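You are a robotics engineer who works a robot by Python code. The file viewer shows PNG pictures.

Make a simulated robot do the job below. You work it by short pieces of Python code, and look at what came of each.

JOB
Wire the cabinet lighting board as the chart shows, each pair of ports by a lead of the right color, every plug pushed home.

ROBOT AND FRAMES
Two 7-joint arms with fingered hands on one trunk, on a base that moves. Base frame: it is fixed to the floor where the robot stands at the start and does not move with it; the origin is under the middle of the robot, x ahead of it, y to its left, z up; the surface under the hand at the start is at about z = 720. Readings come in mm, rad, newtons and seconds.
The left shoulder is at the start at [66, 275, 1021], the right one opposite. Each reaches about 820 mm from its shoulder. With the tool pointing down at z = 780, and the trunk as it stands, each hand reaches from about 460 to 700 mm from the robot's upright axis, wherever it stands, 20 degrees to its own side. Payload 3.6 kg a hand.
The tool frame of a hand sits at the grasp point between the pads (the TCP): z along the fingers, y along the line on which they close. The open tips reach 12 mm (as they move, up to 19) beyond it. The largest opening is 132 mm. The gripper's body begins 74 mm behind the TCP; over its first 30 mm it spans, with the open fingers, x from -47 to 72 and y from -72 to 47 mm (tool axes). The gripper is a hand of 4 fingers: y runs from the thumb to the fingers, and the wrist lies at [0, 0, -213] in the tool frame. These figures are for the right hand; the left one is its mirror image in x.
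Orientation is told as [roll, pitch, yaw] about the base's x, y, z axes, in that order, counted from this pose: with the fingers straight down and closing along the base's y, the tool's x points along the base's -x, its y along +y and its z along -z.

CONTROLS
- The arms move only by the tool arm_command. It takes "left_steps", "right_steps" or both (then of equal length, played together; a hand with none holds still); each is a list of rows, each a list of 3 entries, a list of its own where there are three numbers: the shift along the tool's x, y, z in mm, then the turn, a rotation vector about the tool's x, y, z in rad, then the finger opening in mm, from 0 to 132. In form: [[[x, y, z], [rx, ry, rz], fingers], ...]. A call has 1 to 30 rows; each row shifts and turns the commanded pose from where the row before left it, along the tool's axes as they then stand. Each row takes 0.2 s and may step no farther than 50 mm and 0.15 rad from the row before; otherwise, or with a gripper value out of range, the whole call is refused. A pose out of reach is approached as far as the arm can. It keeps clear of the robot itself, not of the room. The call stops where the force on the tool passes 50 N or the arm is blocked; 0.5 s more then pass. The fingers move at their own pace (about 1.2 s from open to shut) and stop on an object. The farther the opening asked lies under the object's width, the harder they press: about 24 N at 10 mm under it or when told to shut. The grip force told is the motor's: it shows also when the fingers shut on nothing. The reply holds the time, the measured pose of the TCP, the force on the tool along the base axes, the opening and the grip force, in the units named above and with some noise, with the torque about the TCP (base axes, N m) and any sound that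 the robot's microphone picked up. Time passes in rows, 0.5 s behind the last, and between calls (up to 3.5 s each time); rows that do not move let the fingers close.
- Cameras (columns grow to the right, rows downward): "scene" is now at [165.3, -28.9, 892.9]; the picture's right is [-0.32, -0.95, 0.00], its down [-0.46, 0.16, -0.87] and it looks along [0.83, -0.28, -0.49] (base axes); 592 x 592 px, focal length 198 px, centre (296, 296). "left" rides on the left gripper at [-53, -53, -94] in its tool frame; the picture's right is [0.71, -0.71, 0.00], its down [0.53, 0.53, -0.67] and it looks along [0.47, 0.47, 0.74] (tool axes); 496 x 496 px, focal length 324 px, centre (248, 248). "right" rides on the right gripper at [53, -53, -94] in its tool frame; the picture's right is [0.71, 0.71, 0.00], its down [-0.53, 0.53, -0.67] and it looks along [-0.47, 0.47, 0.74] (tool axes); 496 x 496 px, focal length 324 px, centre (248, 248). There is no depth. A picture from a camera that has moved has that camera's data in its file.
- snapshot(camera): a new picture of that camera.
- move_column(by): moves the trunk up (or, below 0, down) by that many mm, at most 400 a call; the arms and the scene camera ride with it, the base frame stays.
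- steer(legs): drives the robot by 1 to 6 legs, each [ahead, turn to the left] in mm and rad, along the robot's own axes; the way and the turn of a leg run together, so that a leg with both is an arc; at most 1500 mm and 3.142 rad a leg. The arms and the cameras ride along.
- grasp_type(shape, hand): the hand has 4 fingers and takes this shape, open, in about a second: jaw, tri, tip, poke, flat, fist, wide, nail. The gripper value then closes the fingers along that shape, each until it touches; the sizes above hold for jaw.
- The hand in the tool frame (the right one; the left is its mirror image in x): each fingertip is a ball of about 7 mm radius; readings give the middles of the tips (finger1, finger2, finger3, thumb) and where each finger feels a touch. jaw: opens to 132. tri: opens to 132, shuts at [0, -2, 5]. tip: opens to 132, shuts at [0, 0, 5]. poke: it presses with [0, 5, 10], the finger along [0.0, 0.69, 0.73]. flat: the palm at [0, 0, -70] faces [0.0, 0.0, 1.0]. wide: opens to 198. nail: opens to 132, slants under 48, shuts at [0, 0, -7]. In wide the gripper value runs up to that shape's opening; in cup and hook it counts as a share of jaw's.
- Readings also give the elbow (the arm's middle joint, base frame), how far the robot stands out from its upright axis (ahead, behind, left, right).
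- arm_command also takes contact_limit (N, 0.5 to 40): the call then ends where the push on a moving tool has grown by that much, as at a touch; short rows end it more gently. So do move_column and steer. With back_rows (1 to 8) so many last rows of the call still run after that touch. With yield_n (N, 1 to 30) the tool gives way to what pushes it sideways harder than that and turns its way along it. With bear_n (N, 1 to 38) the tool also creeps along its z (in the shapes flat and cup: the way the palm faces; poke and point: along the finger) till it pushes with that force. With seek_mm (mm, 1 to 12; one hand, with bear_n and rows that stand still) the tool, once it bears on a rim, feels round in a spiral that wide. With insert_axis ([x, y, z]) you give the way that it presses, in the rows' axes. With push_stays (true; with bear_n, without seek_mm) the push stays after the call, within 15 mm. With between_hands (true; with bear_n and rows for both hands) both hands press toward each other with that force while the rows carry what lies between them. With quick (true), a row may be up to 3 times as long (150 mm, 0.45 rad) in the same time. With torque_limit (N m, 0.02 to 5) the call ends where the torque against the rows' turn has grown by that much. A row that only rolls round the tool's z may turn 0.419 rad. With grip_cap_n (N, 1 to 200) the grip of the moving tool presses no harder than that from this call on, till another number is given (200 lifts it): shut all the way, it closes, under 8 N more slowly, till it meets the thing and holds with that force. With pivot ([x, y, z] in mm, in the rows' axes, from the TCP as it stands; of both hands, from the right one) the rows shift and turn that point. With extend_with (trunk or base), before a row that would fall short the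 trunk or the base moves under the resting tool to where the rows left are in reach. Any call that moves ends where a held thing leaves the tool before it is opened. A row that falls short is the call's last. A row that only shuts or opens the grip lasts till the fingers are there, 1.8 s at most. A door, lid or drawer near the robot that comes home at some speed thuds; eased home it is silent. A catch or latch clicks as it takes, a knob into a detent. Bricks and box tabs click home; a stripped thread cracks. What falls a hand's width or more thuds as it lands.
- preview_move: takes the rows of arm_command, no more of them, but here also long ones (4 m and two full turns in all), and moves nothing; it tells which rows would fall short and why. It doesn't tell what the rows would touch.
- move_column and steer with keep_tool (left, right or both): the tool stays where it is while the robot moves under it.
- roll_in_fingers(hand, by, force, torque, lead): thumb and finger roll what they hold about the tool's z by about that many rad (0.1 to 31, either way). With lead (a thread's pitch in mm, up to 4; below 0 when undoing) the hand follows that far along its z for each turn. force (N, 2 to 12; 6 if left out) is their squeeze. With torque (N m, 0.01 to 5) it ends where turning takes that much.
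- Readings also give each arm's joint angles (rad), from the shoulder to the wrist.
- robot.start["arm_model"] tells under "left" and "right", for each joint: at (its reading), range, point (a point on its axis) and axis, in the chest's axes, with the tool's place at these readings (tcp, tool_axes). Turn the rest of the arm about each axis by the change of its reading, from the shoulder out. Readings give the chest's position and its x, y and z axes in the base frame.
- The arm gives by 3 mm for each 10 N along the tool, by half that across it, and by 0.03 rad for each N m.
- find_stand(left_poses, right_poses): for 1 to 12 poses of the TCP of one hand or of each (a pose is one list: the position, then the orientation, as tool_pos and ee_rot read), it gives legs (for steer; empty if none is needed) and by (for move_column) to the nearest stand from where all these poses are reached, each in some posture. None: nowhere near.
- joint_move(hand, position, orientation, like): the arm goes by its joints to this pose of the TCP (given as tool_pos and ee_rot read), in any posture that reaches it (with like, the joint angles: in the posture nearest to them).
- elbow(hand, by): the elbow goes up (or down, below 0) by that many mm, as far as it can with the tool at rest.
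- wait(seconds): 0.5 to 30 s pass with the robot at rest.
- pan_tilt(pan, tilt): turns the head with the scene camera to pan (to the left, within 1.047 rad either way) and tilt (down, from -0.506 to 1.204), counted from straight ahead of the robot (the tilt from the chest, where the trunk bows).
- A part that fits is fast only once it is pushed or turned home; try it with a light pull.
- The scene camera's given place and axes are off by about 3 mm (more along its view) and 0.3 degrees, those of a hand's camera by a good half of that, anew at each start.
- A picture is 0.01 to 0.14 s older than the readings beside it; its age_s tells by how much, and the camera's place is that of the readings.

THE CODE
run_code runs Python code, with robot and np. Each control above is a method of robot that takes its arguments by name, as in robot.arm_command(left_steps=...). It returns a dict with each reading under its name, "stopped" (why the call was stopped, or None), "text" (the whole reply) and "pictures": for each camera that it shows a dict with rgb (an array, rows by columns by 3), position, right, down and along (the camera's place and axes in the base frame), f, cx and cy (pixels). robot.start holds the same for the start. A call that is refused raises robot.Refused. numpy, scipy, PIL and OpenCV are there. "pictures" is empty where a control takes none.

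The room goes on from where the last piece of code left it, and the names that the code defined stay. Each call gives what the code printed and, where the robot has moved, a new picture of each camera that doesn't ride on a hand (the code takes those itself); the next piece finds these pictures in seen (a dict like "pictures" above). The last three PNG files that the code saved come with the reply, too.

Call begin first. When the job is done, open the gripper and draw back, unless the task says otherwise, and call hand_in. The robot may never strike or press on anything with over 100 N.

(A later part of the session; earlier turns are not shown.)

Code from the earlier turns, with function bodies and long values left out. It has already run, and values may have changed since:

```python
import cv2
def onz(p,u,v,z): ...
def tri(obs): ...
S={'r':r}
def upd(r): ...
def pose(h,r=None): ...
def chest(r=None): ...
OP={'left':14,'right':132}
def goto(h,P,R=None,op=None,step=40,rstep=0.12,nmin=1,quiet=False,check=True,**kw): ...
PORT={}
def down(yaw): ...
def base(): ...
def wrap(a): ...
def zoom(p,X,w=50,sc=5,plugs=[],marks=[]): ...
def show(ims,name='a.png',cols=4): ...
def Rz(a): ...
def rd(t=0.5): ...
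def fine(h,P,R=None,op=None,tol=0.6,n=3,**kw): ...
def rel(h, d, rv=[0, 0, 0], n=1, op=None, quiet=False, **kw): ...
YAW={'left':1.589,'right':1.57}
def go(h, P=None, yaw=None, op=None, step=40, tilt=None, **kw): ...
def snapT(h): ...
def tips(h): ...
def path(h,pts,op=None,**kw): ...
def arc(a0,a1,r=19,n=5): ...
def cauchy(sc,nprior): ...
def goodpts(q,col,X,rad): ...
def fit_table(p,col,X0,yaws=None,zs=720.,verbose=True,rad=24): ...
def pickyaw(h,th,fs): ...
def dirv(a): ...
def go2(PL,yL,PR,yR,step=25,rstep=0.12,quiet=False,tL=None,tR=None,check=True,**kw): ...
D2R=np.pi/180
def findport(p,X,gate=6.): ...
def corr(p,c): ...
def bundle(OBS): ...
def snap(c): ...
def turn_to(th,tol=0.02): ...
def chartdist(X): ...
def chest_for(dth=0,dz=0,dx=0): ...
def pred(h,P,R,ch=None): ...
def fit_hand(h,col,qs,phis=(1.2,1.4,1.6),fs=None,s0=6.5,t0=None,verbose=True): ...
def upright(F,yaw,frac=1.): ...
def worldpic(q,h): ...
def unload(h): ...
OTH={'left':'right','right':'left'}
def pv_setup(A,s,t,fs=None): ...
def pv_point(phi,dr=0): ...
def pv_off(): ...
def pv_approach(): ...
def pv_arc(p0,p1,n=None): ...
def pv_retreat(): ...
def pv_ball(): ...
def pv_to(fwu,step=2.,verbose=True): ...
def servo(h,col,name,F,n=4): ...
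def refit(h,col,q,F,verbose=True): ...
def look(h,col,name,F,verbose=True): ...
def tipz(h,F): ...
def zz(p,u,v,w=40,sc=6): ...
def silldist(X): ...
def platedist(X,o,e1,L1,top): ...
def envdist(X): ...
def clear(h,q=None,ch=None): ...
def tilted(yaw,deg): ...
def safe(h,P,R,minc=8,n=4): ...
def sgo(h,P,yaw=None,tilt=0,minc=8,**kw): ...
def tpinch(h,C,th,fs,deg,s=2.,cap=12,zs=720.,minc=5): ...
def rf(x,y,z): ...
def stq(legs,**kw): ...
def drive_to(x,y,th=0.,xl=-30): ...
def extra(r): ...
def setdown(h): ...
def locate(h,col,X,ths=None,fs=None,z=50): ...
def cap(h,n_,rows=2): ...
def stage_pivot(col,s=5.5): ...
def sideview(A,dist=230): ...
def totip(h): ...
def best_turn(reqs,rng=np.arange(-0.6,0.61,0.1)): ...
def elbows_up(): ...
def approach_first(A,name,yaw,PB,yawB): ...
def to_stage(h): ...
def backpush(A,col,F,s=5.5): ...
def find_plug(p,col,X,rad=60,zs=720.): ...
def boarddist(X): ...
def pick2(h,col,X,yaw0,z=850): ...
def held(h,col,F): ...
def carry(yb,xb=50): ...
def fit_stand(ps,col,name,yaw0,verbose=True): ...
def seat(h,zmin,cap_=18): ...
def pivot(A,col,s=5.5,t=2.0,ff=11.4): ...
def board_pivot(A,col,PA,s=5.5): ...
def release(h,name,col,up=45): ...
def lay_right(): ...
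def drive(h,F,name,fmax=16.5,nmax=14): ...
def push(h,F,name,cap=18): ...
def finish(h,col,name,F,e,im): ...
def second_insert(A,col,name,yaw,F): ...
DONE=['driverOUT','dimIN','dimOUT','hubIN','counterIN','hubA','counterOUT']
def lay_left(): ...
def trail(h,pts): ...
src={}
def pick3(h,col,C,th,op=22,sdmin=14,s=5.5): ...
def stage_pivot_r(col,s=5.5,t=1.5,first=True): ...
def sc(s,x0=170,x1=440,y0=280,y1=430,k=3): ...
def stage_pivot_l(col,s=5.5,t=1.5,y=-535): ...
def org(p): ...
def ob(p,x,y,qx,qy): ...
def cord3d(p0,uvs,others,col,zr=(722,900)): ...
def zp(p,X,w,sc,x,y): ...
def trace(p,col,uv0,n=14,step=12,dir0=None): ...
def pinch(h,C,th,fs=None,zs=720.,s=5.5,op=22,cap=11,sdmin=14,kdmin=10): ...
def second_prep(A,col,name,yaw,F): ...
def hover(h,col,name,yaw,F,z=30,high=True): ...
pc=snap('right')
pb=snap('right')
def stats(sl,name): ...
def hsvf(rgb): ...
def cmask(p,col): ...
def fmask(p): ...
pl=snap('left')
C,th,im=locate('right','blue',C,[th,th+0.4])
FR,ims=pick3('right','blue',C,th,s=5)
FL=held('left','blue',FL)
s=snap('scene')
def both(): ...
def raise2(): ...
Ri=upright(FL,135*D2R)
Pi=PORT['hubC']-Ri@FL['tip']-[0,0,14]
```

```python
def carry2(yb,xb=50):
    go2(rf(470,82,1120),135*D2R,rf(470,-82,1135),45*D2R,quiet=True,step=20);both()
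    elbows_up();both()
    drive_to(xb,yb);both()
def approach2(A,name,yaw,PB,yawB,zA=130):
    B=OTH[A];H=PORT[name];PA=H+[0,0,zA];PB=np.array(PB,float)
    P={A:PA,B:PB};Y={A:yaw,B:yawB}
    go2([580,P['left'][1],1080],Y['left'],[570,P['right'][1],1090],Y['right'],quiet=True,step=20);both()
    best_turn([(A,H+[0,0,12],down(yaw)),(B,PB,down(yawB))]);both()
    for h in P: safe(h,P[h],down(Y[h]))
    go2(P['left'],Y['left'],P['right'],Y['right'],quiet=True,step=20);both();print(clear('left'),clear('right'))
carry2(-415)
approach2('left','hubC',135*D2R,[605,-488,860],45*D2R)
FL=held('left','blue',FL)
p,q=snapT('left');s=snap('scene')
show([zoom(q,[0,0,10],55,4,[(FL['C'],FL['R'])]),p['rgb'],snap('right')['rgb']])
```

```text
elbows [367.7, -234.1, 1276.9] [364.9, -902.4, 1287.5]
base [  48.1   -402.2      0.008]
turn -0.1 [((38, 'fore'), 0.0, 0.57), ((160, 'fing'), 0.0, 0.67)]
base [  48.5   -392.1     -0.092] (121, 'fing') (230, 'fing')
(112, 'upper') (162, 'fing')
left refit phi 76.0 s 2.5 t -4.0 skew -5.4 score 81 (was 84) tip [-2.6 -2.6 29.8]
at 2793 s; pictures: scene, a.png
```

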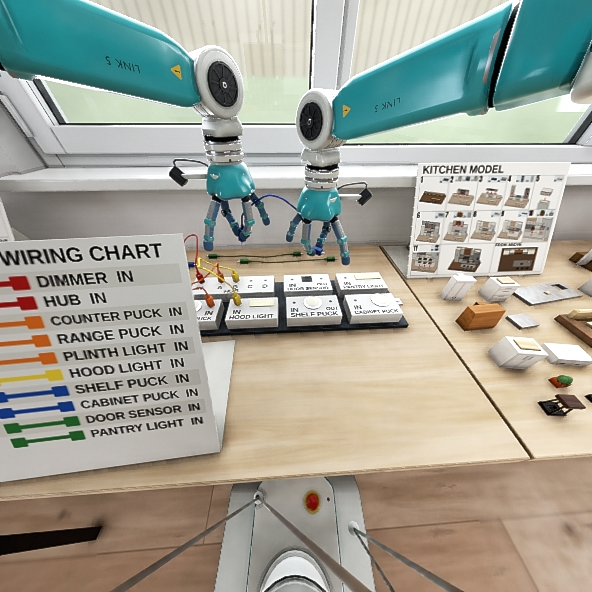

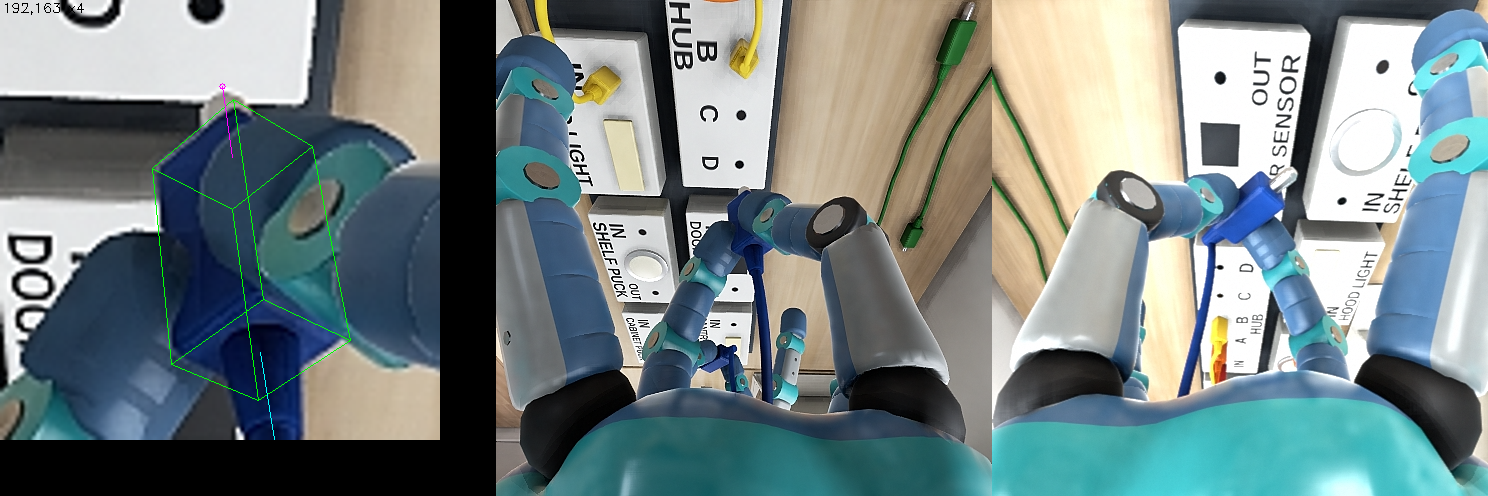

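```python
def hover(h,col,name,yaw,F,z=30,high=True,frac=1.):
    Ri=upright(F,yaw,frac);Pi=PORT[name]-Ri@F['tip']
    c=pred(h,Pi-[0,0,14],Ri);print('pred',c)
    T=tips(h);print('spare tips when seated',[(Pi-[0,0,10.5]+Ri@T[i]).round(0) for i in (0,2)])
    assert c[0][0]>8 and c[1]<1.5
    P0=pose(h)[0]
    if high: go(h,[Pi[0],Pi[1],max(Pi[2]+55,min(P0[2],Pi[2]+90))],yaw=yaw,step=25,quiet=True)
    r=goto(h,Pi+[0,0,z],Ri,step=8,quiet=True,contact_limit=3);rd();YAW[h]=yaw
    assert not r['stopped'],'stopped in hover'
    r=fine(h,Pi+[0,0,13],Ri,n=1,step=6)
    assert S['r'][h+'_opening']>2,'lost'
    print('clear',clear('left'),clear('right'))
pl=snap('left')
for uv in [(648-496,34),(666-496,194),(683-496,186),(661-496,5)]: print(onz(pl,*uv,762).round(1))
hover('left','blue','hubC',138*D2R,FL,frac=0.72)
FL,e,im=servo('left','blue','hubC',FL)
show([im,snap('left')['rgb'],snap('right')['rgb']]);print(e,clear('left'),S['r']['right_opening'],S['r']['left_opening'])
```

```text
[ 567.1 -280.7  762. ]
[ 560.  -390.2  762. ]
[ 574.7 -382.8  762. ]
[ 577.  -267.1  762. ]
pred ((33, 'fore'), 0.0, 0.94)
spare tips when seated [array([ 565., -278.,  764.]), array([ 676., -378.,  790.])]
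clear (52, 'fore') (162, 'fing')
left refit phi 79.0 s 2.7 t -4.1 skew -4.5 score 79 (was 81) tip [-1.2 -2.1 30.2]
  hole seen [ 622.2 -331.   762. ] tip [ 621.3 -330.2  775. ] err [  0.9  -0.9 -13. ] axis [-0.01  0.02 -1.  ]
  hole seen [ 622.7 -329.1  762. ] tip [ 622.9 -330.   773.9] err [ -0.3   0.9 -11.9] axis [-0. -0. -1.]
  hole seen [ 621.6 -330.4  762. ] tip [ 622.6 -330.   773.1] err [ -1.1  -0.4 -11.1] axis [-0. -0. -1.]
  hole seen [ 621.8 -330.8  762. ] tip [ 621.6 -330.6  773.1] err [  0.2  -0.1 -11.1] axis [-0. -0. -1.]
[  0.245  -0.132 -11.126] (51, 'fore') 11.4 6.3
at 2801 s; pictures: scene, a.png
```

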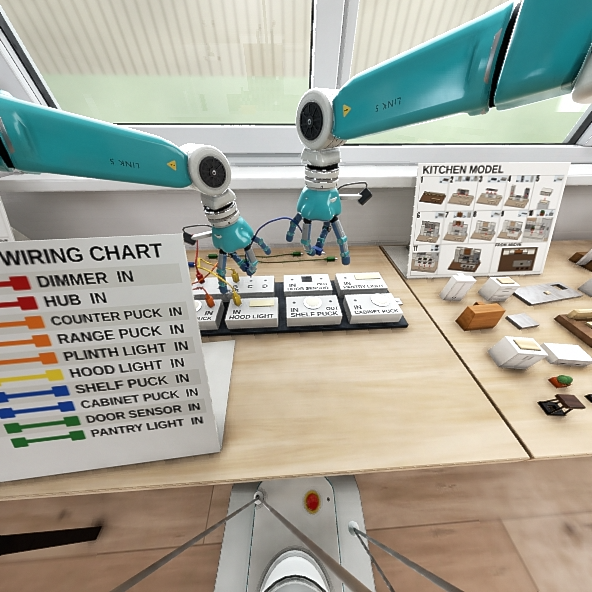

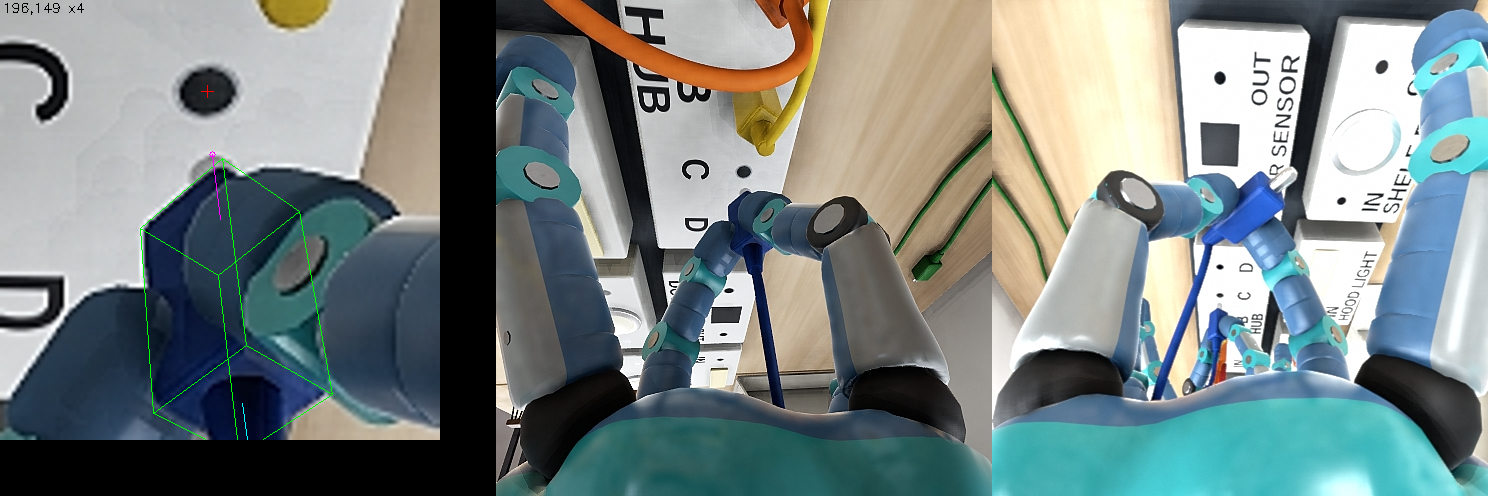

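```python
def spin(h,F,deg):
    P,R=pose(h);tip=P+R@F['tip'];Q=Rz(deg*D2R);goto(h,tip+Q@(P-tip),Q@R,quiet=True);rd();YAW[h]+=deg*D2R
sgo('right',[605,-485,840],45*D2R,step=8)
spin('left',FL,-4)
FL,e,im=servo('left','blue','hubC',FL)
ok=finish('left','blue','hubC',FL,e,im)
```

```text
right [605.1, -484.9, 842.6] pred (163, 'hand') now (161, 'hand')
left refit phi 79.0 s 2.8 t -4.2 skew -3.9 score 82 (was 84) tip [-1.1 -1.9 30.3]
  hole seen [ 622.5 -330.8  762. ] tip [ 622.5 -330.6  773.9] err [ -0.   -0.2 -11.9] axis [-0.02  0.01 -1.  ]
left pos [618.9, -326.6, 789.4] rot [0.072, 0.171, 2.349] F [0.0, 0.4, 0.1] op 6.3 gf 14.0 elb [410.5, -97.3, 1094.9] stop stopped in row 11 (left hand): the force on the tool changed by as much as was asked; the commanded pose now lies on the row's line, as far along as the tool got
first depth 2.6 [-0.22, 0.9, -0.7]
['2.9/-0.3,0.8,2.7', '3.8/-0.3,1.6,5.2', '3.2/-1.0,0.8,6.1', '6.7/-1.4,1.1,8.7', '8.3/-2.0,0.5,8.2 snap', '10.1/-1.8,1.7,9.8', '10.5/-3.0,2.9,13.2'] snap True
unloaded [-0.72  0.44  1.21] [620.1, -327.0, 782.6]
hubC tilt [0.7 0.7] yaw 130 gap -0.2 off [-0.8 -0.6] score 132
(67, 'fore') ['driverOUT', 'dimIN', 'dimOUT', 'hubIN', 'counterIN', 'hubA', 'counterOUT', 'rangeIN', 'plinthIN', 'rangeOUT', 'hoodIN', 'hubB', 'hubC']
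at 2821 s; pictures: scene, a.png
```

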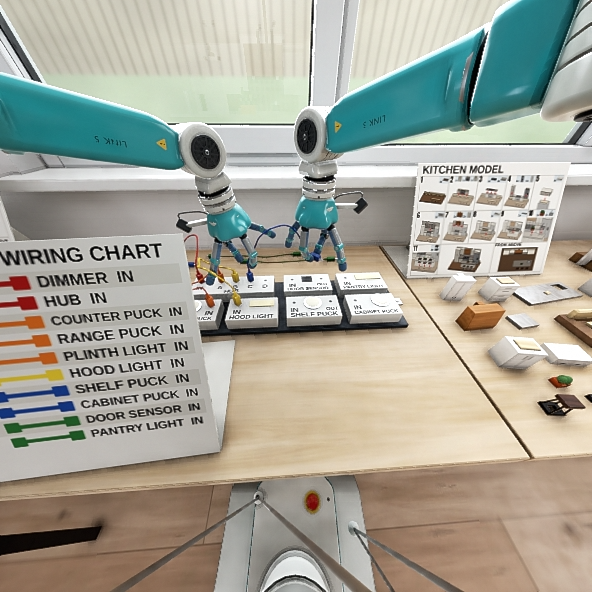

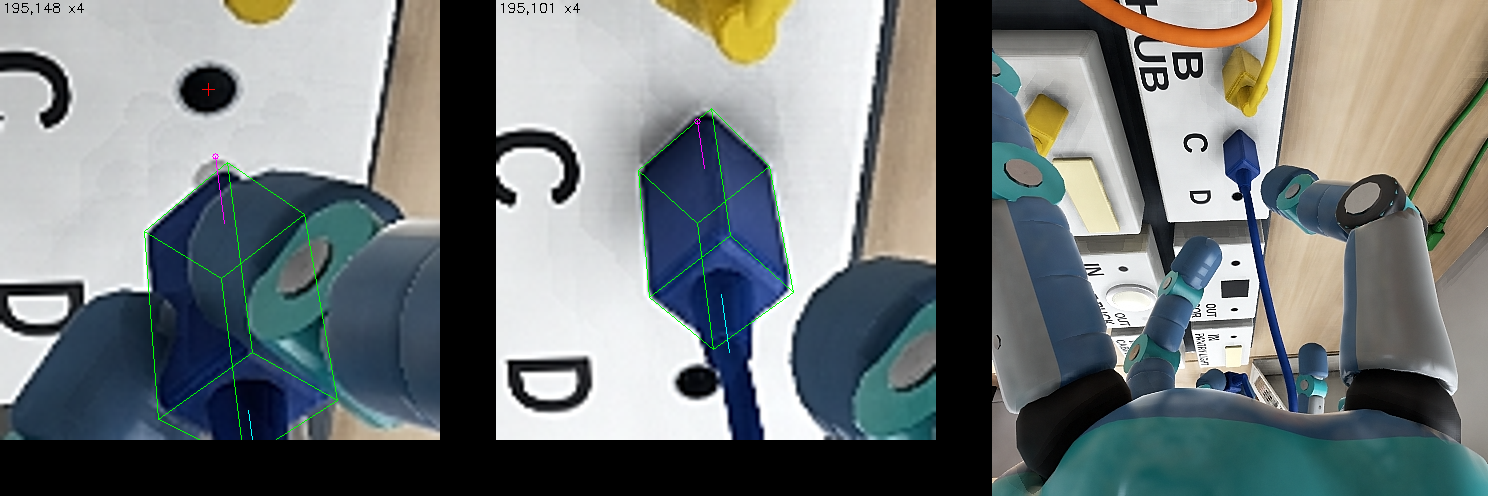

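```python
rel('left',[4,0,50],n=5,contact_limit=3)
FR,ims=board_pivot('right','blue',[618,-452,905],4.8)
show(ims+[snap('right')['rgb']]); print(FR['phi']/D2R,FR['score'],FR['tip'])
```

```text
left pos [623.7, -327.6, 874.3] rot [0.072, 0.179, 2.347] F [1.2, -0.4, -0.8] op 26.9 gf 0.1 elb [420.0, -73.4, 1140.7] stop stopped in row 5 (left hand): the force on the tool changed by as much as was asked; the commanded pose now lies on the row's line, as far along as the tool got
    heard : pop, thud
left [623.9, -311.8, 934.2] pred (102, 'upper') now (114, 'fing')
left [561.5, -282.1, 929.5] pred (69, 'fing') now (74, 'fing')
turn 0.2 [((115, 'fing'), 0.0, 1.03), ((63, 'hand'), 0.0, 1.13)]
base [  49.4   -400.9      0.107] (74, 'fing') (164, 'hand')
left [561.2, -283.9, 928.7] pred (76, 'fing') now (75, 'fing')
right [603.8, -467.5, 907.2] pred (151, 'fing') now (152, 'fing')
right [618.2, -454.2, 904.0] pred (115, 'fing') now (115, 'fing')
start ball [11.5  0.4 16.3] clear (69, 'fing') (114, 'fing')
end ball [ 12.   -1.1 -11.2] op 9.4
right phi 85.7 s 3.1 w 0.1 t 2.4 roll 3.0 skew -8.4 score 71/129 mid [0.  0.6 3.4] axis [ 0.074 -0.145  0.987] tip [-0.5 -3.2 29.4]
85.70480407656325 70.80138816915667 [-0.467 -3.217 29.406]
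at 2853 s; pictures: scene, a.png
```

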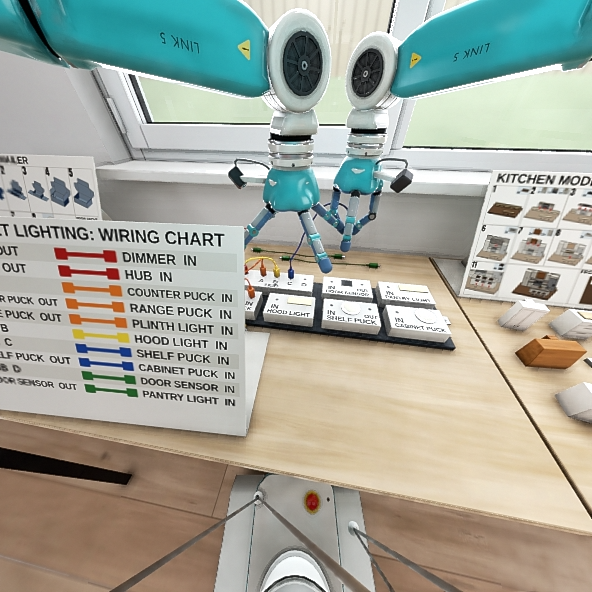

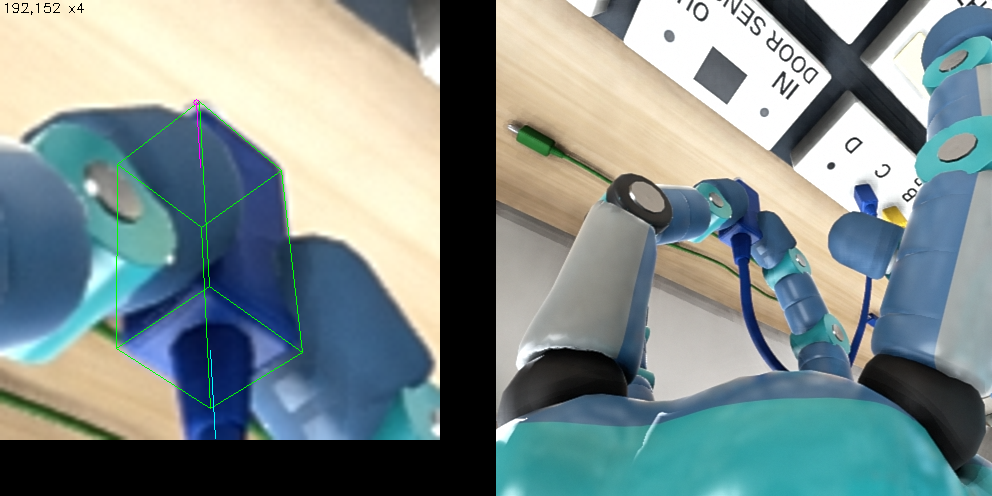

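```python
a=snap('left')
Pb=pose('left')[0];sgo('left',[max(Pb[0],565),Pb[1]+50,Pb[2]+50],None,step=12,contact_limit=3);rd()
b=snap('left')
sgo('left',[570,-220,990],135*D2R,step=12,contact_limit=3);rd();c=snap('left')
show([a['rgb'],b['rgb'],c['rgb']])
```

```text
left [567.3, -291.6, 950.0] pred (57, 'fing') now (56, 'fing')
left [568.6, -222.2, 991.5] pred (49, 'fing') now (56, 'fing')
at 2861 s; pictures: scene, a.png
```

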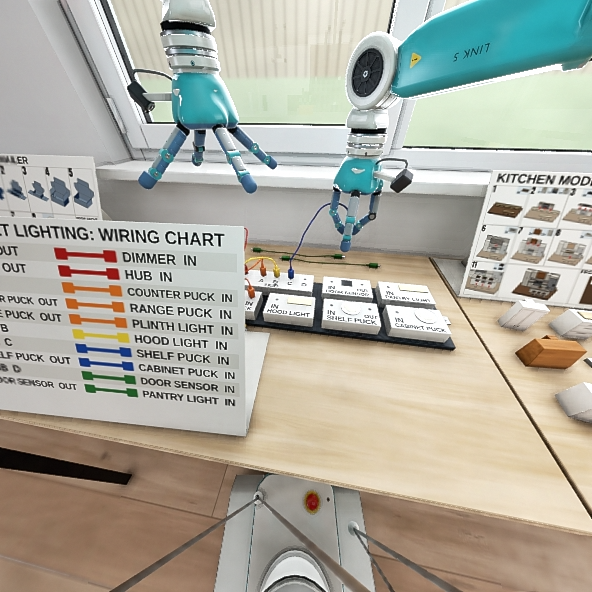

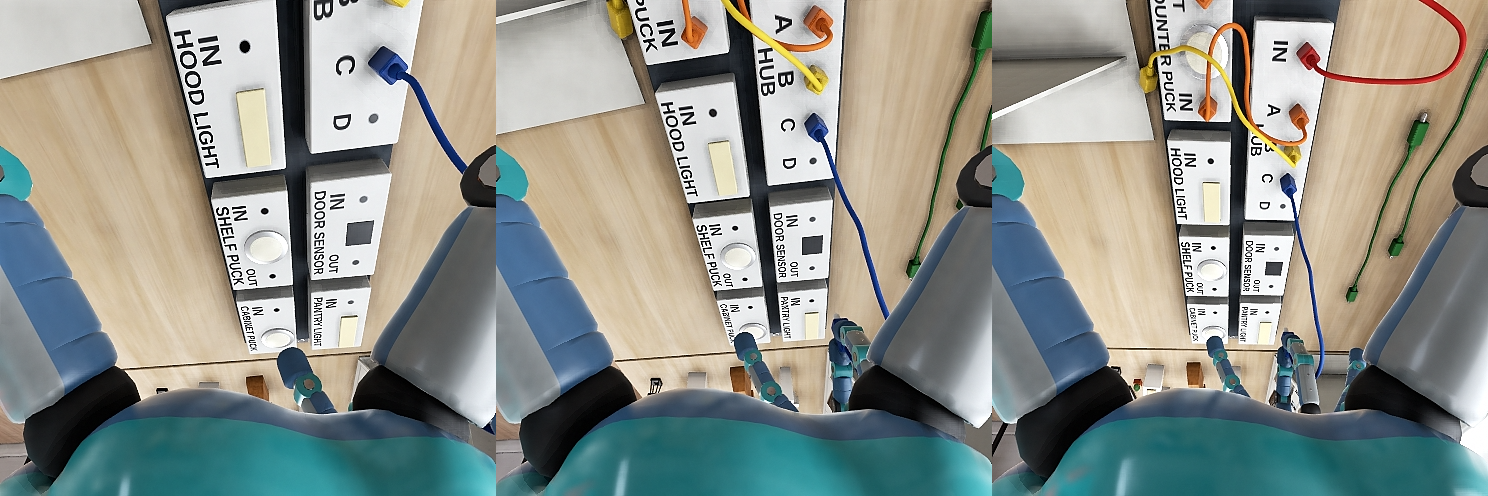

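```python
DONE.remove('hoodIN')
sgo('left',[535,-190,1090],135*D2R,step=25)
Ri=upright(FR,5*D2R)
best_turn([('right',PORT['shelfIN']-Ri@FR['tip']-[0,0,16],Ri),('left',[500,-190,1090],down(YAW['left']))])
FR=held('right','blue',FR)
sgo('right',[560,-440,880],5*D2R,step=10)
hover('right','blue','shelfIN',5*D2R,FR)
FR,e,im=servo('right','blue','shelfIN',FR)
show([im,snap('right')['rgb']]);print(e,clear('right'),S['r']['right_opening'])
```

```text
left [532.6, -189.3, 1088.6] pred (62, 'fing') now (114, 'fing')
turn -0.0 [((130, 'hand'), 0.0, 1.37), ((109, 'fing'), 0.0, 1.66)]
base [  49.4   -400.8      0.107] (114, 'fing') (114, 'fing')
right refit phi 85.2 s 3.3 t 2.5 skew -9.0 score 77 (was 71) tip [-0.3 -3.5 29.5]
right [559.4, -441.5, 878.6] pred (129, 'fing') now (134, 'hand')
pred ((132, 'hand'), 0.0, 1.38)
spare tips when seated [array([ 456., -440.,  771.]), array([ 606., -428.,  784.])]
clear (114, 'fing') (126, 'hand')
right refit phi 83.9 s 3.1 t 2.4 skew -9.6 score 81 (was 77) tip [ 0.4 -3.6 29.3]
  hole seen [ 533.5 -433.7  762. ] tip [ 532.5 -433.8  774.5] err [  1.    0.  -12.5] axis [-0.02 -0.01 -1.  ]
  hole seen [ 532.5 -432.9  762. ] tip [ 532.2 -432.9  774.1] err [  0.3   0.  -12.1] axis [-0.02 -0.02 -1.  ]
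[  0.27    0.024 -12.102] (127, 'hand') 9.4
at 2871 s; pictures: scene, a.png
```

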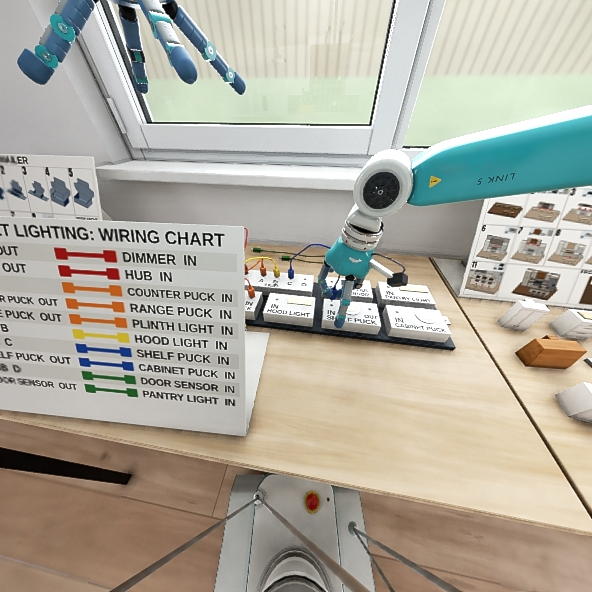

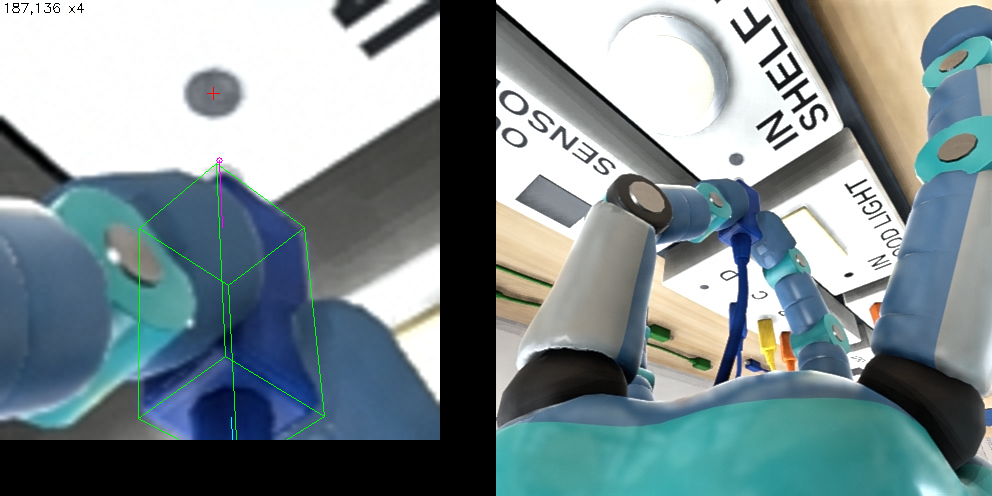

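```python
def liftout(h,d=(0,0,70),lim=1.8):
    d=np.array(d,float);r=rel(h,d,n=int(np.linalg.norm(d)/5)+1,contact_limit=lim,quiet=True);hd=r.get('heard');st=r['stopped'];r=rd()
    print('lift',r[h+'_tool_pos'],r[h+'_mean force'],r.get(h+'_touch'),'STOP' if st else '',hd or '',r.get('heard') or '');return st
def release(h,name,col,up=40):
    unload(h);OP[h]=26;upd(robot.arm_command(**{h+'_steps':[[[0,0,0],[0,0,0],26]]*2}))
    liftout(h,(0,0,up),2.2)
    w=worldpic(snapT(h)[1],h);Cs,Rs,x=fit_stand(w,col,name,[YAW[h]])
    return zoom(w,PORT[name]+[0,0,12],55,4,[(Cs,Rs)])
ok=finish('right','blue','shelfIN',FR,e,im)
```

```text
right pos [532.0, -433.4, 791.7] rot [0.156, -0.08, 0.081] F [-1.0, -1.4, 1.2] op 9.3 gf 13.9 elb [406.7, -722.3, 1096.9] stop stopped in row 12 (right hand): the force on the tool changed by as much as was asked; the commanded pose now lies on the row's line, as far along as the tool got
first depth -0.2 [-1.0, -0.3, 3.31]
ON RIM?
(128, 'hand') ['driverOUT', 'dimIN', 'dimOUT', 'hubIN', 'counterIN', 'hubA', 'counterOUT', 'rangeIN', 'plinthIN', 'rangeOUT', 'hubB', 'hubC']
at 2874 s; pictures: scene, a.png
```

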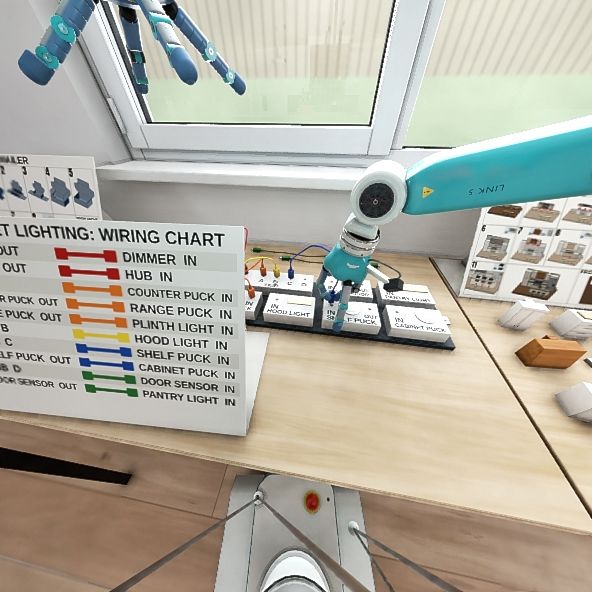

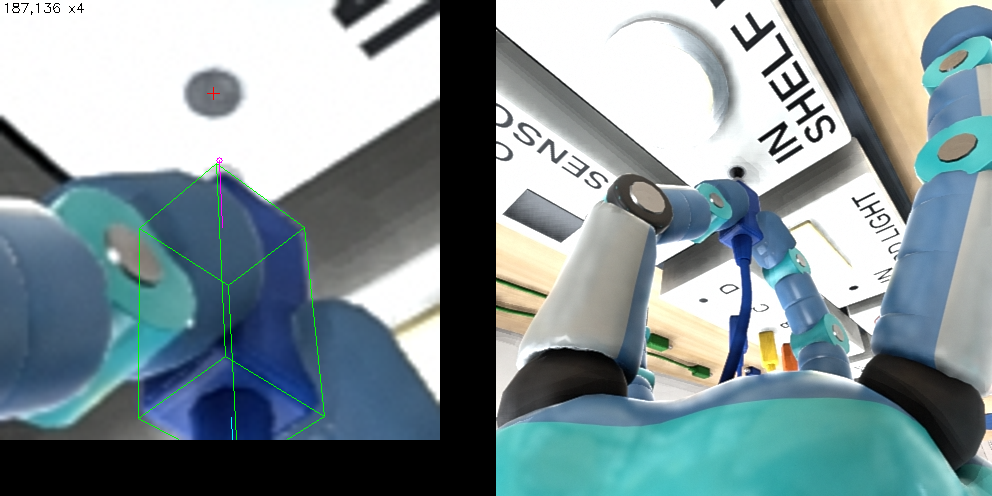

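```python
FR,e,im=look('right','blue','shelfIN',FR)
p,q=snapT('right');w=worldpic(q,'right');P,R=pose('right');tip=P+R@FR['tip']
im2=zoom(w,tip,25,10,[(P+R@FR['C'],R@FR['R'])],[PORT['shelfIN']])
show([im,im2])
```

```text
right refit phi 84.8 s 2.2 t 2.3 skew -10.4 score 73 (was 77) tip [-0.  -3.9 28.4]
  hole map [ 533.5 -433.   762. ] tip [ 534.3 -432.5  763.1] err [-0.8 -0.5 -1.1] axis [-0.01 -0.03 -1.  ]
at 2874 s; pictures: a.png
```

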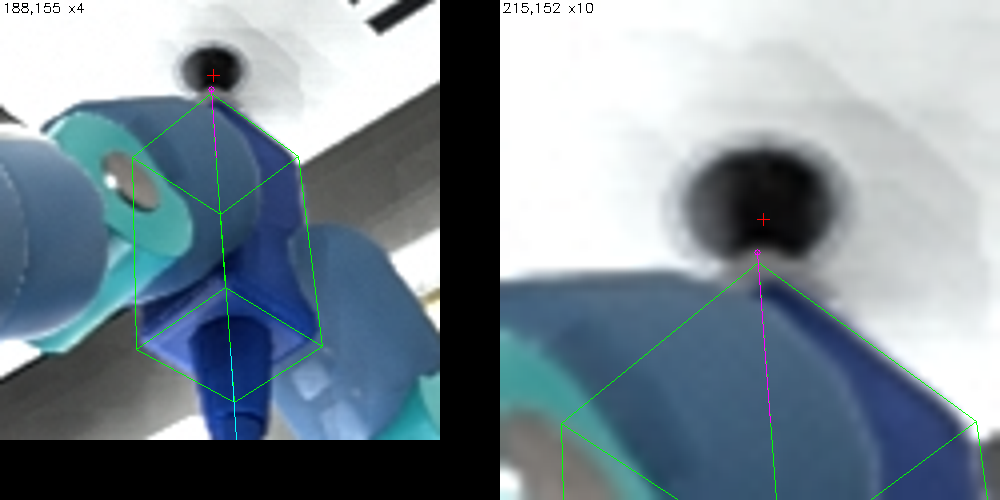

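```python
rel('right',[0,0,3],n=1,quiet=True)
rel('right',[-1.9,-2.2,0],n=1,quiet=True);rd()
r=rel('right',[0,0,-6],n=5,contact_limit=3,quiet=True);r=rd()
print('depth',762-tipz('right',FR),r['right_mean force'])
FR,e,im=look('right','blue','shelfIN',FR);show([im])
```

```text
depth 1.3113635027905275 [-0.58, -0.1, 2.91]
right refit phi 83.6 s 2.0 t 2.2 skew -11.8 score 70 (was 73) tip [ 0.5 -4.6 27.9]
  hole map [ 533.5 -433.   762. ] tip [ 530.8 -436.1  760.9] err [2.7 3.1 1.1] axis [-0.02 -0.05 -1.  ]
at 2877 s; pictures: scene, a.png
```

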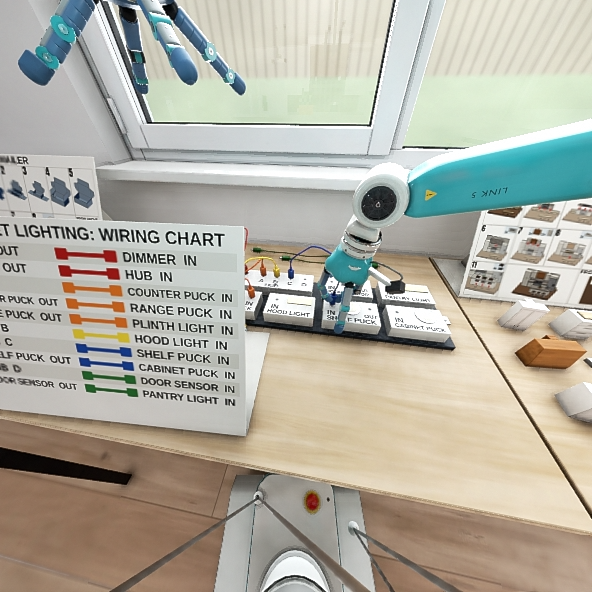

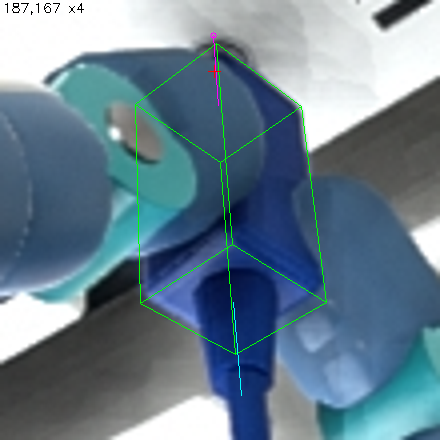

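```python
cap('right',17)
ok=drive('right',FR,'shelfIN')
ims=[]
if ok: ims.append(release('right','shelfIN','blue'));DONE.append('shelfIN')
ims.append(snap('right')['rgb']);show(ims)
```

```text
['2.4/-1.4,0.2,5.3', '3.4/-1.1,0.0,7.6', '4.7/-1.2,-1.2,9.9', '7.3/-0.8,-0.5,9.9', '7.9/-0.9,-0.1,8.4 snap', '8.5/-0.2,0.2,9.2', '8.8/-0.1,0.0,12.8'] snap True
unloaded [1.35 0.69 2.45] [529.9, -435.0, 782.1]
lift [530.1, -435.5, 819.5] [0.37, 0.48, -0.21] None   
shelfIN tilt [-12.4   7.4] yaw 2 gap -2.5 off [-0.2 -0.3] score 95
at 2891 s; pictures: scene, a.png
```

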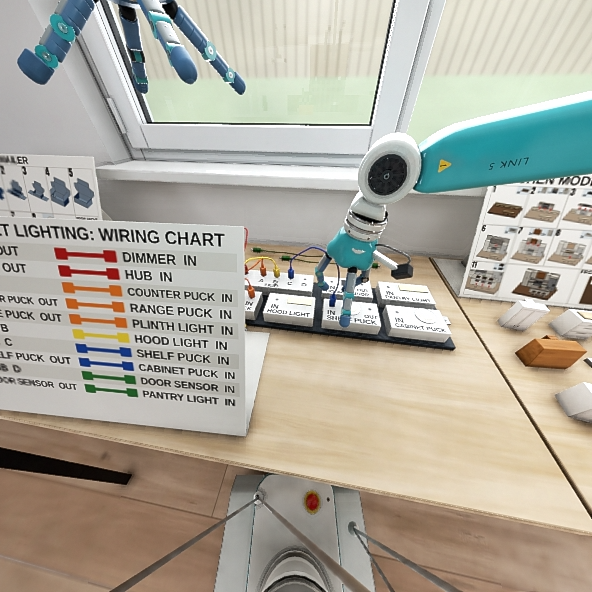

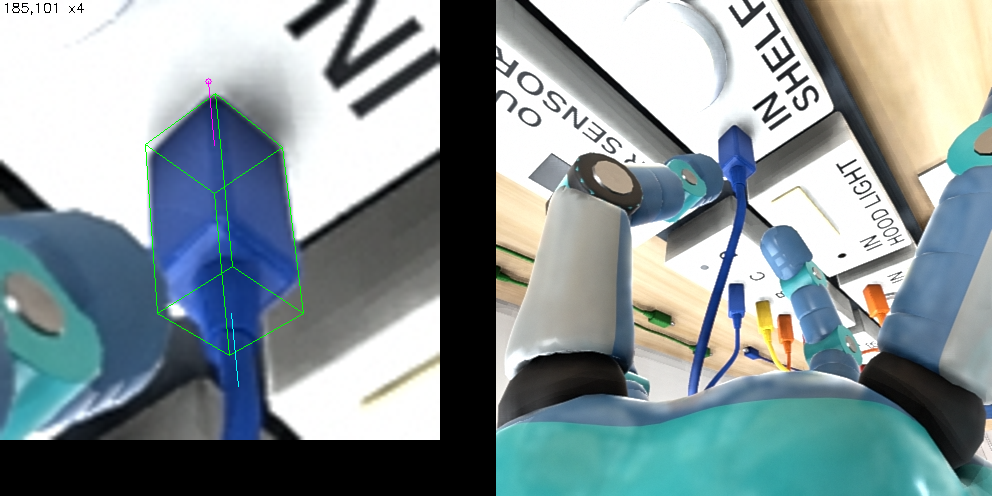

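```python
st=liftout('right',(-5,-15,75));assert not st
sgo('left',[520,-60,1090],135*D2R,step=25)
sgo('right',[535,-400,940],45*D2R,step=15)
sgo('right',[520,-260,950],60*D2R,step=15);rd();pa=snap('right')
sgo('right',[545,-225,960],130*D2R,step=15);rd();pb=snap('right')
sgo('right',[550,-190,960],180*D2R,step=15);rd();pc=snap('right')
show([cv2.resize(x['rgb'][:380],None,fx=1.25,fy=1.25,interpolation=cv2.INTER_CUBIC) for x in (pa,pb,pc)])
```

```text
lift [523.4, -450.4, 898.2] [-0.03, -0.43, 0.12] None   
left [521.0, -62.4, 1087.9] pred (110, 'fing') now (110, 'fing')
right [537.8, -397.0, 941.3] pred (93, 'hand') now (93, 'hand')
right [516.9, -262.6, 950.9] pred (42, 'fing') now (40, 'fing')
Traceback (most recent call last):
  File "code209", line 5, in <module>
    sgo('right',[545,-225,960],130*D2R,step=15);rd();pb=snap('right')
    ~~~^^^^^^^^^^^^^^^^^^^^^^^^^^^^^^^^^^^^^^^^
  File "code52", line 13, in sgo
    c=safe(h,P,R,minc);r=goto(h,P,R,quiet=True,**kw);YAW[h]=yaw
                         ~~~~^^^^^^^^^^^^^^^^^^^^^^^
  File "code6", line 16, in goto
    raise RuntimeError(pr['text'])
RuntimeError: right hand would fall short: row 3, 4, 5, 6, 7, 8, 9, 10, 11 (row 3: the arm would meet the robot's body; short by 2.0 mm and 0.052 rad; no clear posture reaches the last pose from here; it does with the base 100.0 mm ahead and 0.0 to the left; it does with the tool turned by [0.332, -0.401, 0.0] rad about the base axes; with extend_with the robot looks for a place from which the rows are in reach)
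right fingertips at the last pose, as now bent (base frame): [[608.0, -299.0, 969.0], [531.0, -238.0, 956.0], [485.0, -154.0, 969.0], [561.0, -212.0, 956.0]]
at 2902 s; pictures: scene
```

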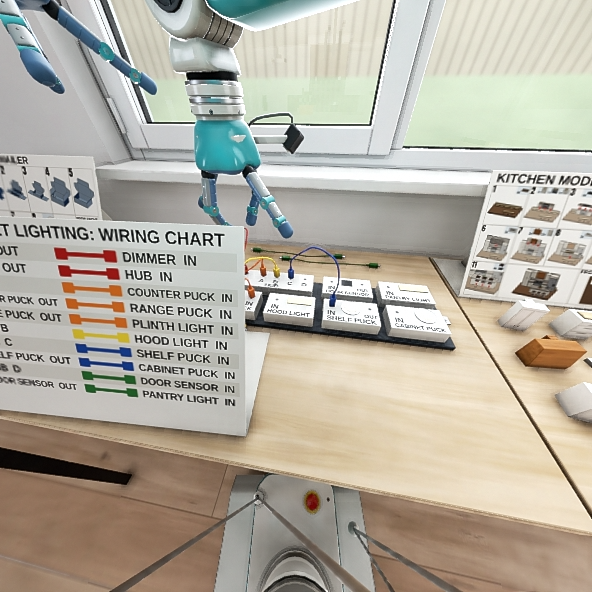

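```python
sgo('right',[530,-400,1090],45*D2R,step=20)
totip('left')
go2(rf(480,170,1130),135*D2R,rf(480,-140,1130),45*D2R,quiet=True)
elbows_up()
drive_to(52,-265)
sgo('right',[535,-300,1050],60*D2R,step=20)
sgo('left',[520,60,1100],135*D2R)
stq([[0,0.25]],keep_tool='both')
sgo('right',[530,-270,935],45*D2R,step=15);rd();pa=snap('right')
sgo('right',[550,-225,940],125*D2R,step=15);rd();pb=snap('right')
sgo('right',[550,-180,940],190*D2R,step=15);rd();pc=snap('right')
show([cv2.resize(x['rgb'][:380],None,fx=1.25,fy=1.25,interpolation=cv2.INTER_CUBIC) for x in (pa,pb,pc)])
```

```text
right [530.2, -400.5, 1088.8] pred (62, 'fing') now (143, 'fing')
elbows [330.3, 37.2, 1285.3] [423.2, -744.2, 1284.4]
base [  54.1   -248.       0.006]
right [535.5, -299.1, 1049.4] pred (96, 'fing') now (95, 'fing')
left [517.8, 58.8, 1099.4] pred (114, 'fing') now (115, 'fing')
right [531.0, -269.7, 935.5] pred (39, 'fing') now (39, 'fing')
right [550.3, -224.0, 937.9] pred (59, 'hand') now (60, 'fing')
right [547.8, -181.3, 941.2] pred (28, 'fing') now (25, 'fing')
at 2940 s; pictures: scene, a.png
```

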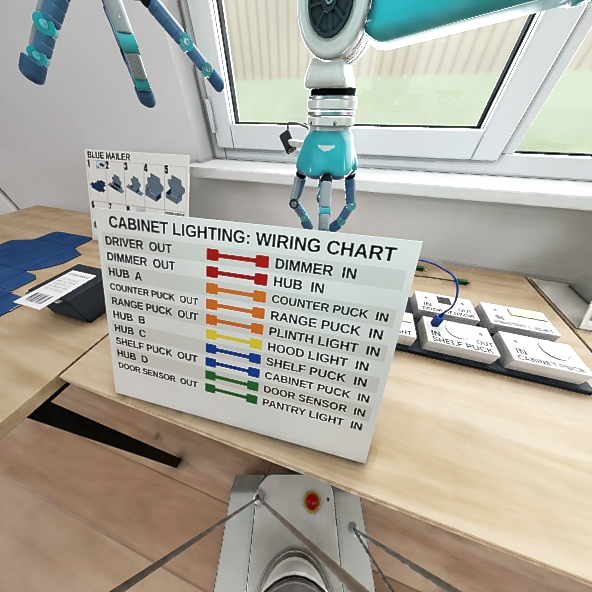

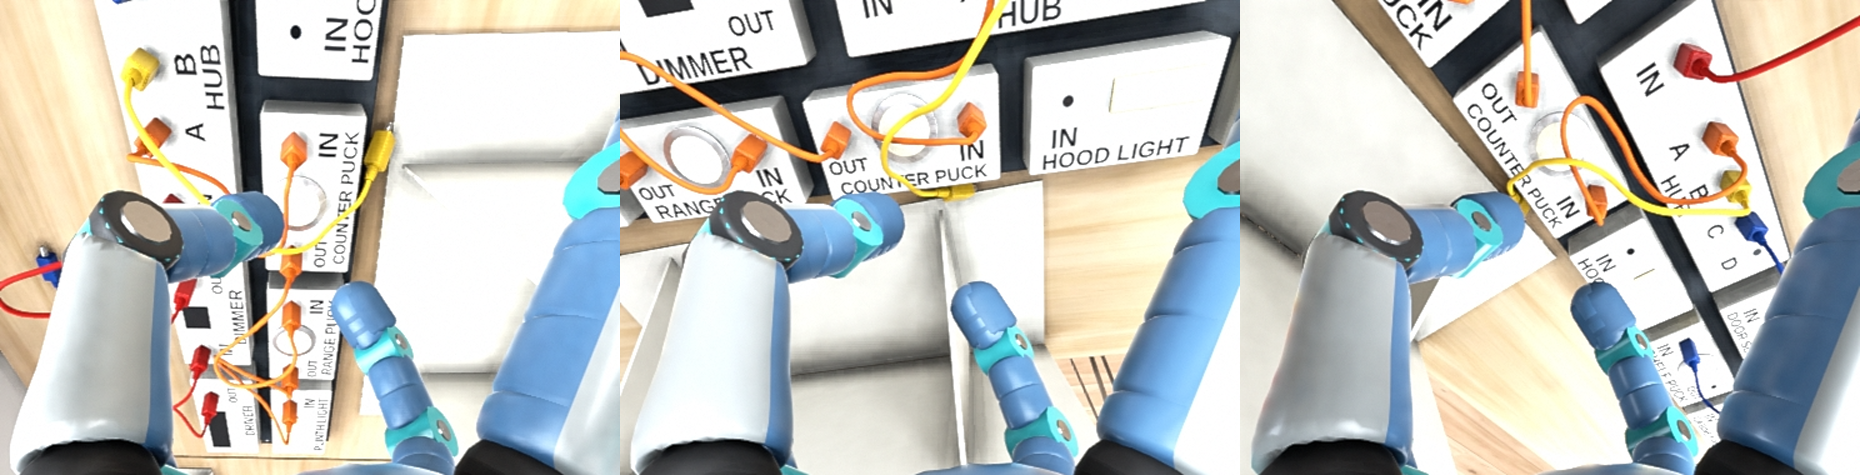

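```python
k=1.25
print('body',tri([(pa,379/k,152/k),(pb,338/k,192/k)]))
T=trace(pb,'yellow',((990-620)/k,15/k),22,10,2.1)
W=cord3d(pb,T,[pa,pc],'yellow',(722,900))
X0=np.array([485,-235,745.])
show([zoom(p,X0,55,5,[]) for p in (pa,pb,pc)])
```

```text
body (array([ 479.956, -232.601,  735.272]), [[-0.2, -0.2], [-0.1, 0.3]])
(296, 12) [ 598.6 -256.8  831. ] 3.4
(295, 22) [ 595.1 -255.6  835. ] -1.2
(290, 31) [ 592.1 -252.7  836. ] -1.2
(284, 39) [ 589.1 -249.5  837. ] -0.3
(279, 48) [ 585.7 -246.5  836.5] -1.1
(274, 56) [ 582.1 -243.5  836. ] 1.7
(269, 65) [ 580.3 -240.2  844. ] 4.2
(264, 73) [ 577.2 -236.8  845.5] 4.0
(257, 81) [ 574.6 -232.8  846.5] 4.0
(249, 86) [ 574.1 -228.3  851.5] 4.0
(239, 90) [ 575.9 -223.9  861.5] 4.0
(231, 94) [ 575.8 -219.8  866.5] 4.0
(223, 101) [ 575.1 -216.1  871.5] 4.3
(216, 108) [ 557.  -204.2  821. ] 3.7
(211, 117) [ 551.  -199.4  817.5] 0.4
(211, 127) [ 542.3 -196.5  811. ] -2.2
(213, 137) [ 532.7 -194.9  804. ] -2.1
(222, 142) [ 522.  -197.8  789.5] -0.4
(231, 147) [ 513.  -202.3  780.5] -0.3
(237, 154) [ 499.8 -204.8  767.5] -2.1
(247, 155) [ 489.3 -211.6  750.5] -3.1
(257, 154) [ 482.4 -220.   737. ] -4.3
(267, 155) [ 481.8 -229.6  739.5] -4.1
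at 2940 s; pictures: a.png
```

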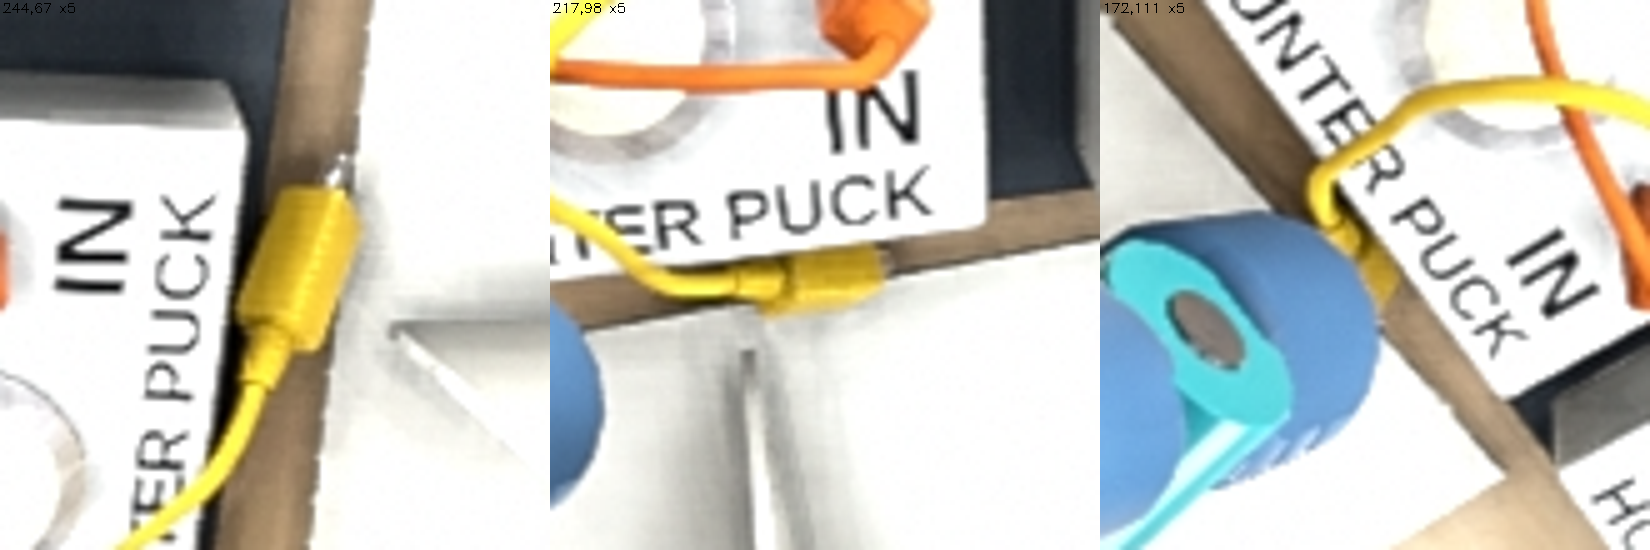

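```python
G=np.array([512,-201.5,784.])
sgo('right',[550,-200,950],100*D2R,step=15)
best_turn([('right',G,down(0)),('left',pose('left')[0],pose('left')[1])])
sgo('right',[545,-205,950],10*D2R,step=15)
sgo('right',[522,-203,880],0*D2R,step=10,op=24,contact_limit=2.5);rd();a=snap('right')
sgo('right',G+[0,0,45],0*D2R,step=8,contact_limit=2);rd();b=snap('right')
for x in (a,b):
    pass
show([zoom(x,G-[0,0,5],150,2,[],[G-[0,0,5]]) for x in (a,b)])
```

```text
right [550.7, -199.6, 949.5] pred (26, 'fing') now (77, 'hand')
turn 0.2 [((38, 'hand'), 4.6, 1.48), ((113, 'fing'), 0.0, 1.05)]
base [  59.4   -273.3      0.451] (115, 'fing') (76, 'hand')
right [546.9, -206.2, 950.5] pred (17, 'fing') now (15, 'fing')
right [519.3, -203.8, 881.2] pred (9, 'cam') now (7, 'cam')
Traceback (most recent call last):
  File "code212", line 6, in <module>
    sgo('right',G+[0,0,45],0*D2R,step=8,contact_limit=2);rd();b=snap('right')
    ~~~^^^^^^^^^^^^^^^^^^^^^^^^^^^^^^^^^^^^^^^^^^^^^^^^^
  File "code52", line 13, in sgo
    c=safe(h,P,R,minc);r=goto(h,P,R,quiet=True,**kw);YAW[h]=yaw
  File "code52", line 7, in safe
    if c[0]<minc: raise RuntimeError(f'clearance {out}')
                  ^^^^^^^^^^^^^^^^^^^^^^^^^^^^^^^^^^^^^^
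RuntimeError: clearance [(7, 'cam'), (12, 'cam'), (16, 'cam'), (12, 'fore')]
at 2954 s; pictures: scene
```

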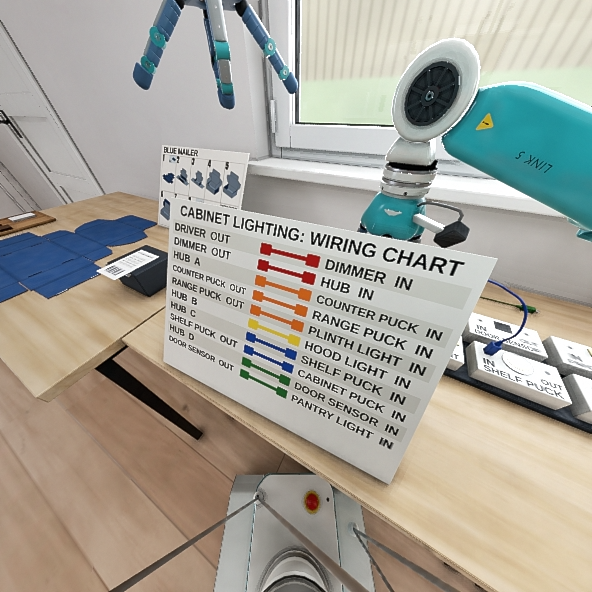

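```python
sgo('right',[535,-203,860],0,step=8,minc=5,contact_limit=2.5)
print(S['r']['right_elbow'],chest()[0])
upd(robot.elbow(hand='right',by=120.));print(S['r']['right_elbow'],clear('right'),pose('right')[0])
for z in (830,800,784): print(z,pred('right',[512,-201.5,z],down(0)))
for d in (-0.2,-0.1,0.05): print(d,pred('right',G,down(0),chest_for(d)))
```

```text
right [533.6, -204.0, 858.0] pred (11, 'cam') now (25, 'cam')
[461.3, -477.7, 1016.9] [  62.6 -269.  1202.4]
[470.5, -481.8, 1032.0] (24, 'cam') [ 533.5 -204.   858.1]
830 ((15, 'fore'), 0.0, 1.6)
800 ((7, 'fore'), 0.0, 1.54)
784 ((5, 'fore'), 0.0, 1.51)
-0.2 ((-7, 'fore'), 0.0, 1.24)
-0.1 ((1, 'fore'), 0.0, 1.38)
0.05 ((4, 'fore'), 0.0, 1.56)
at 2956 s; pictures: scene
```

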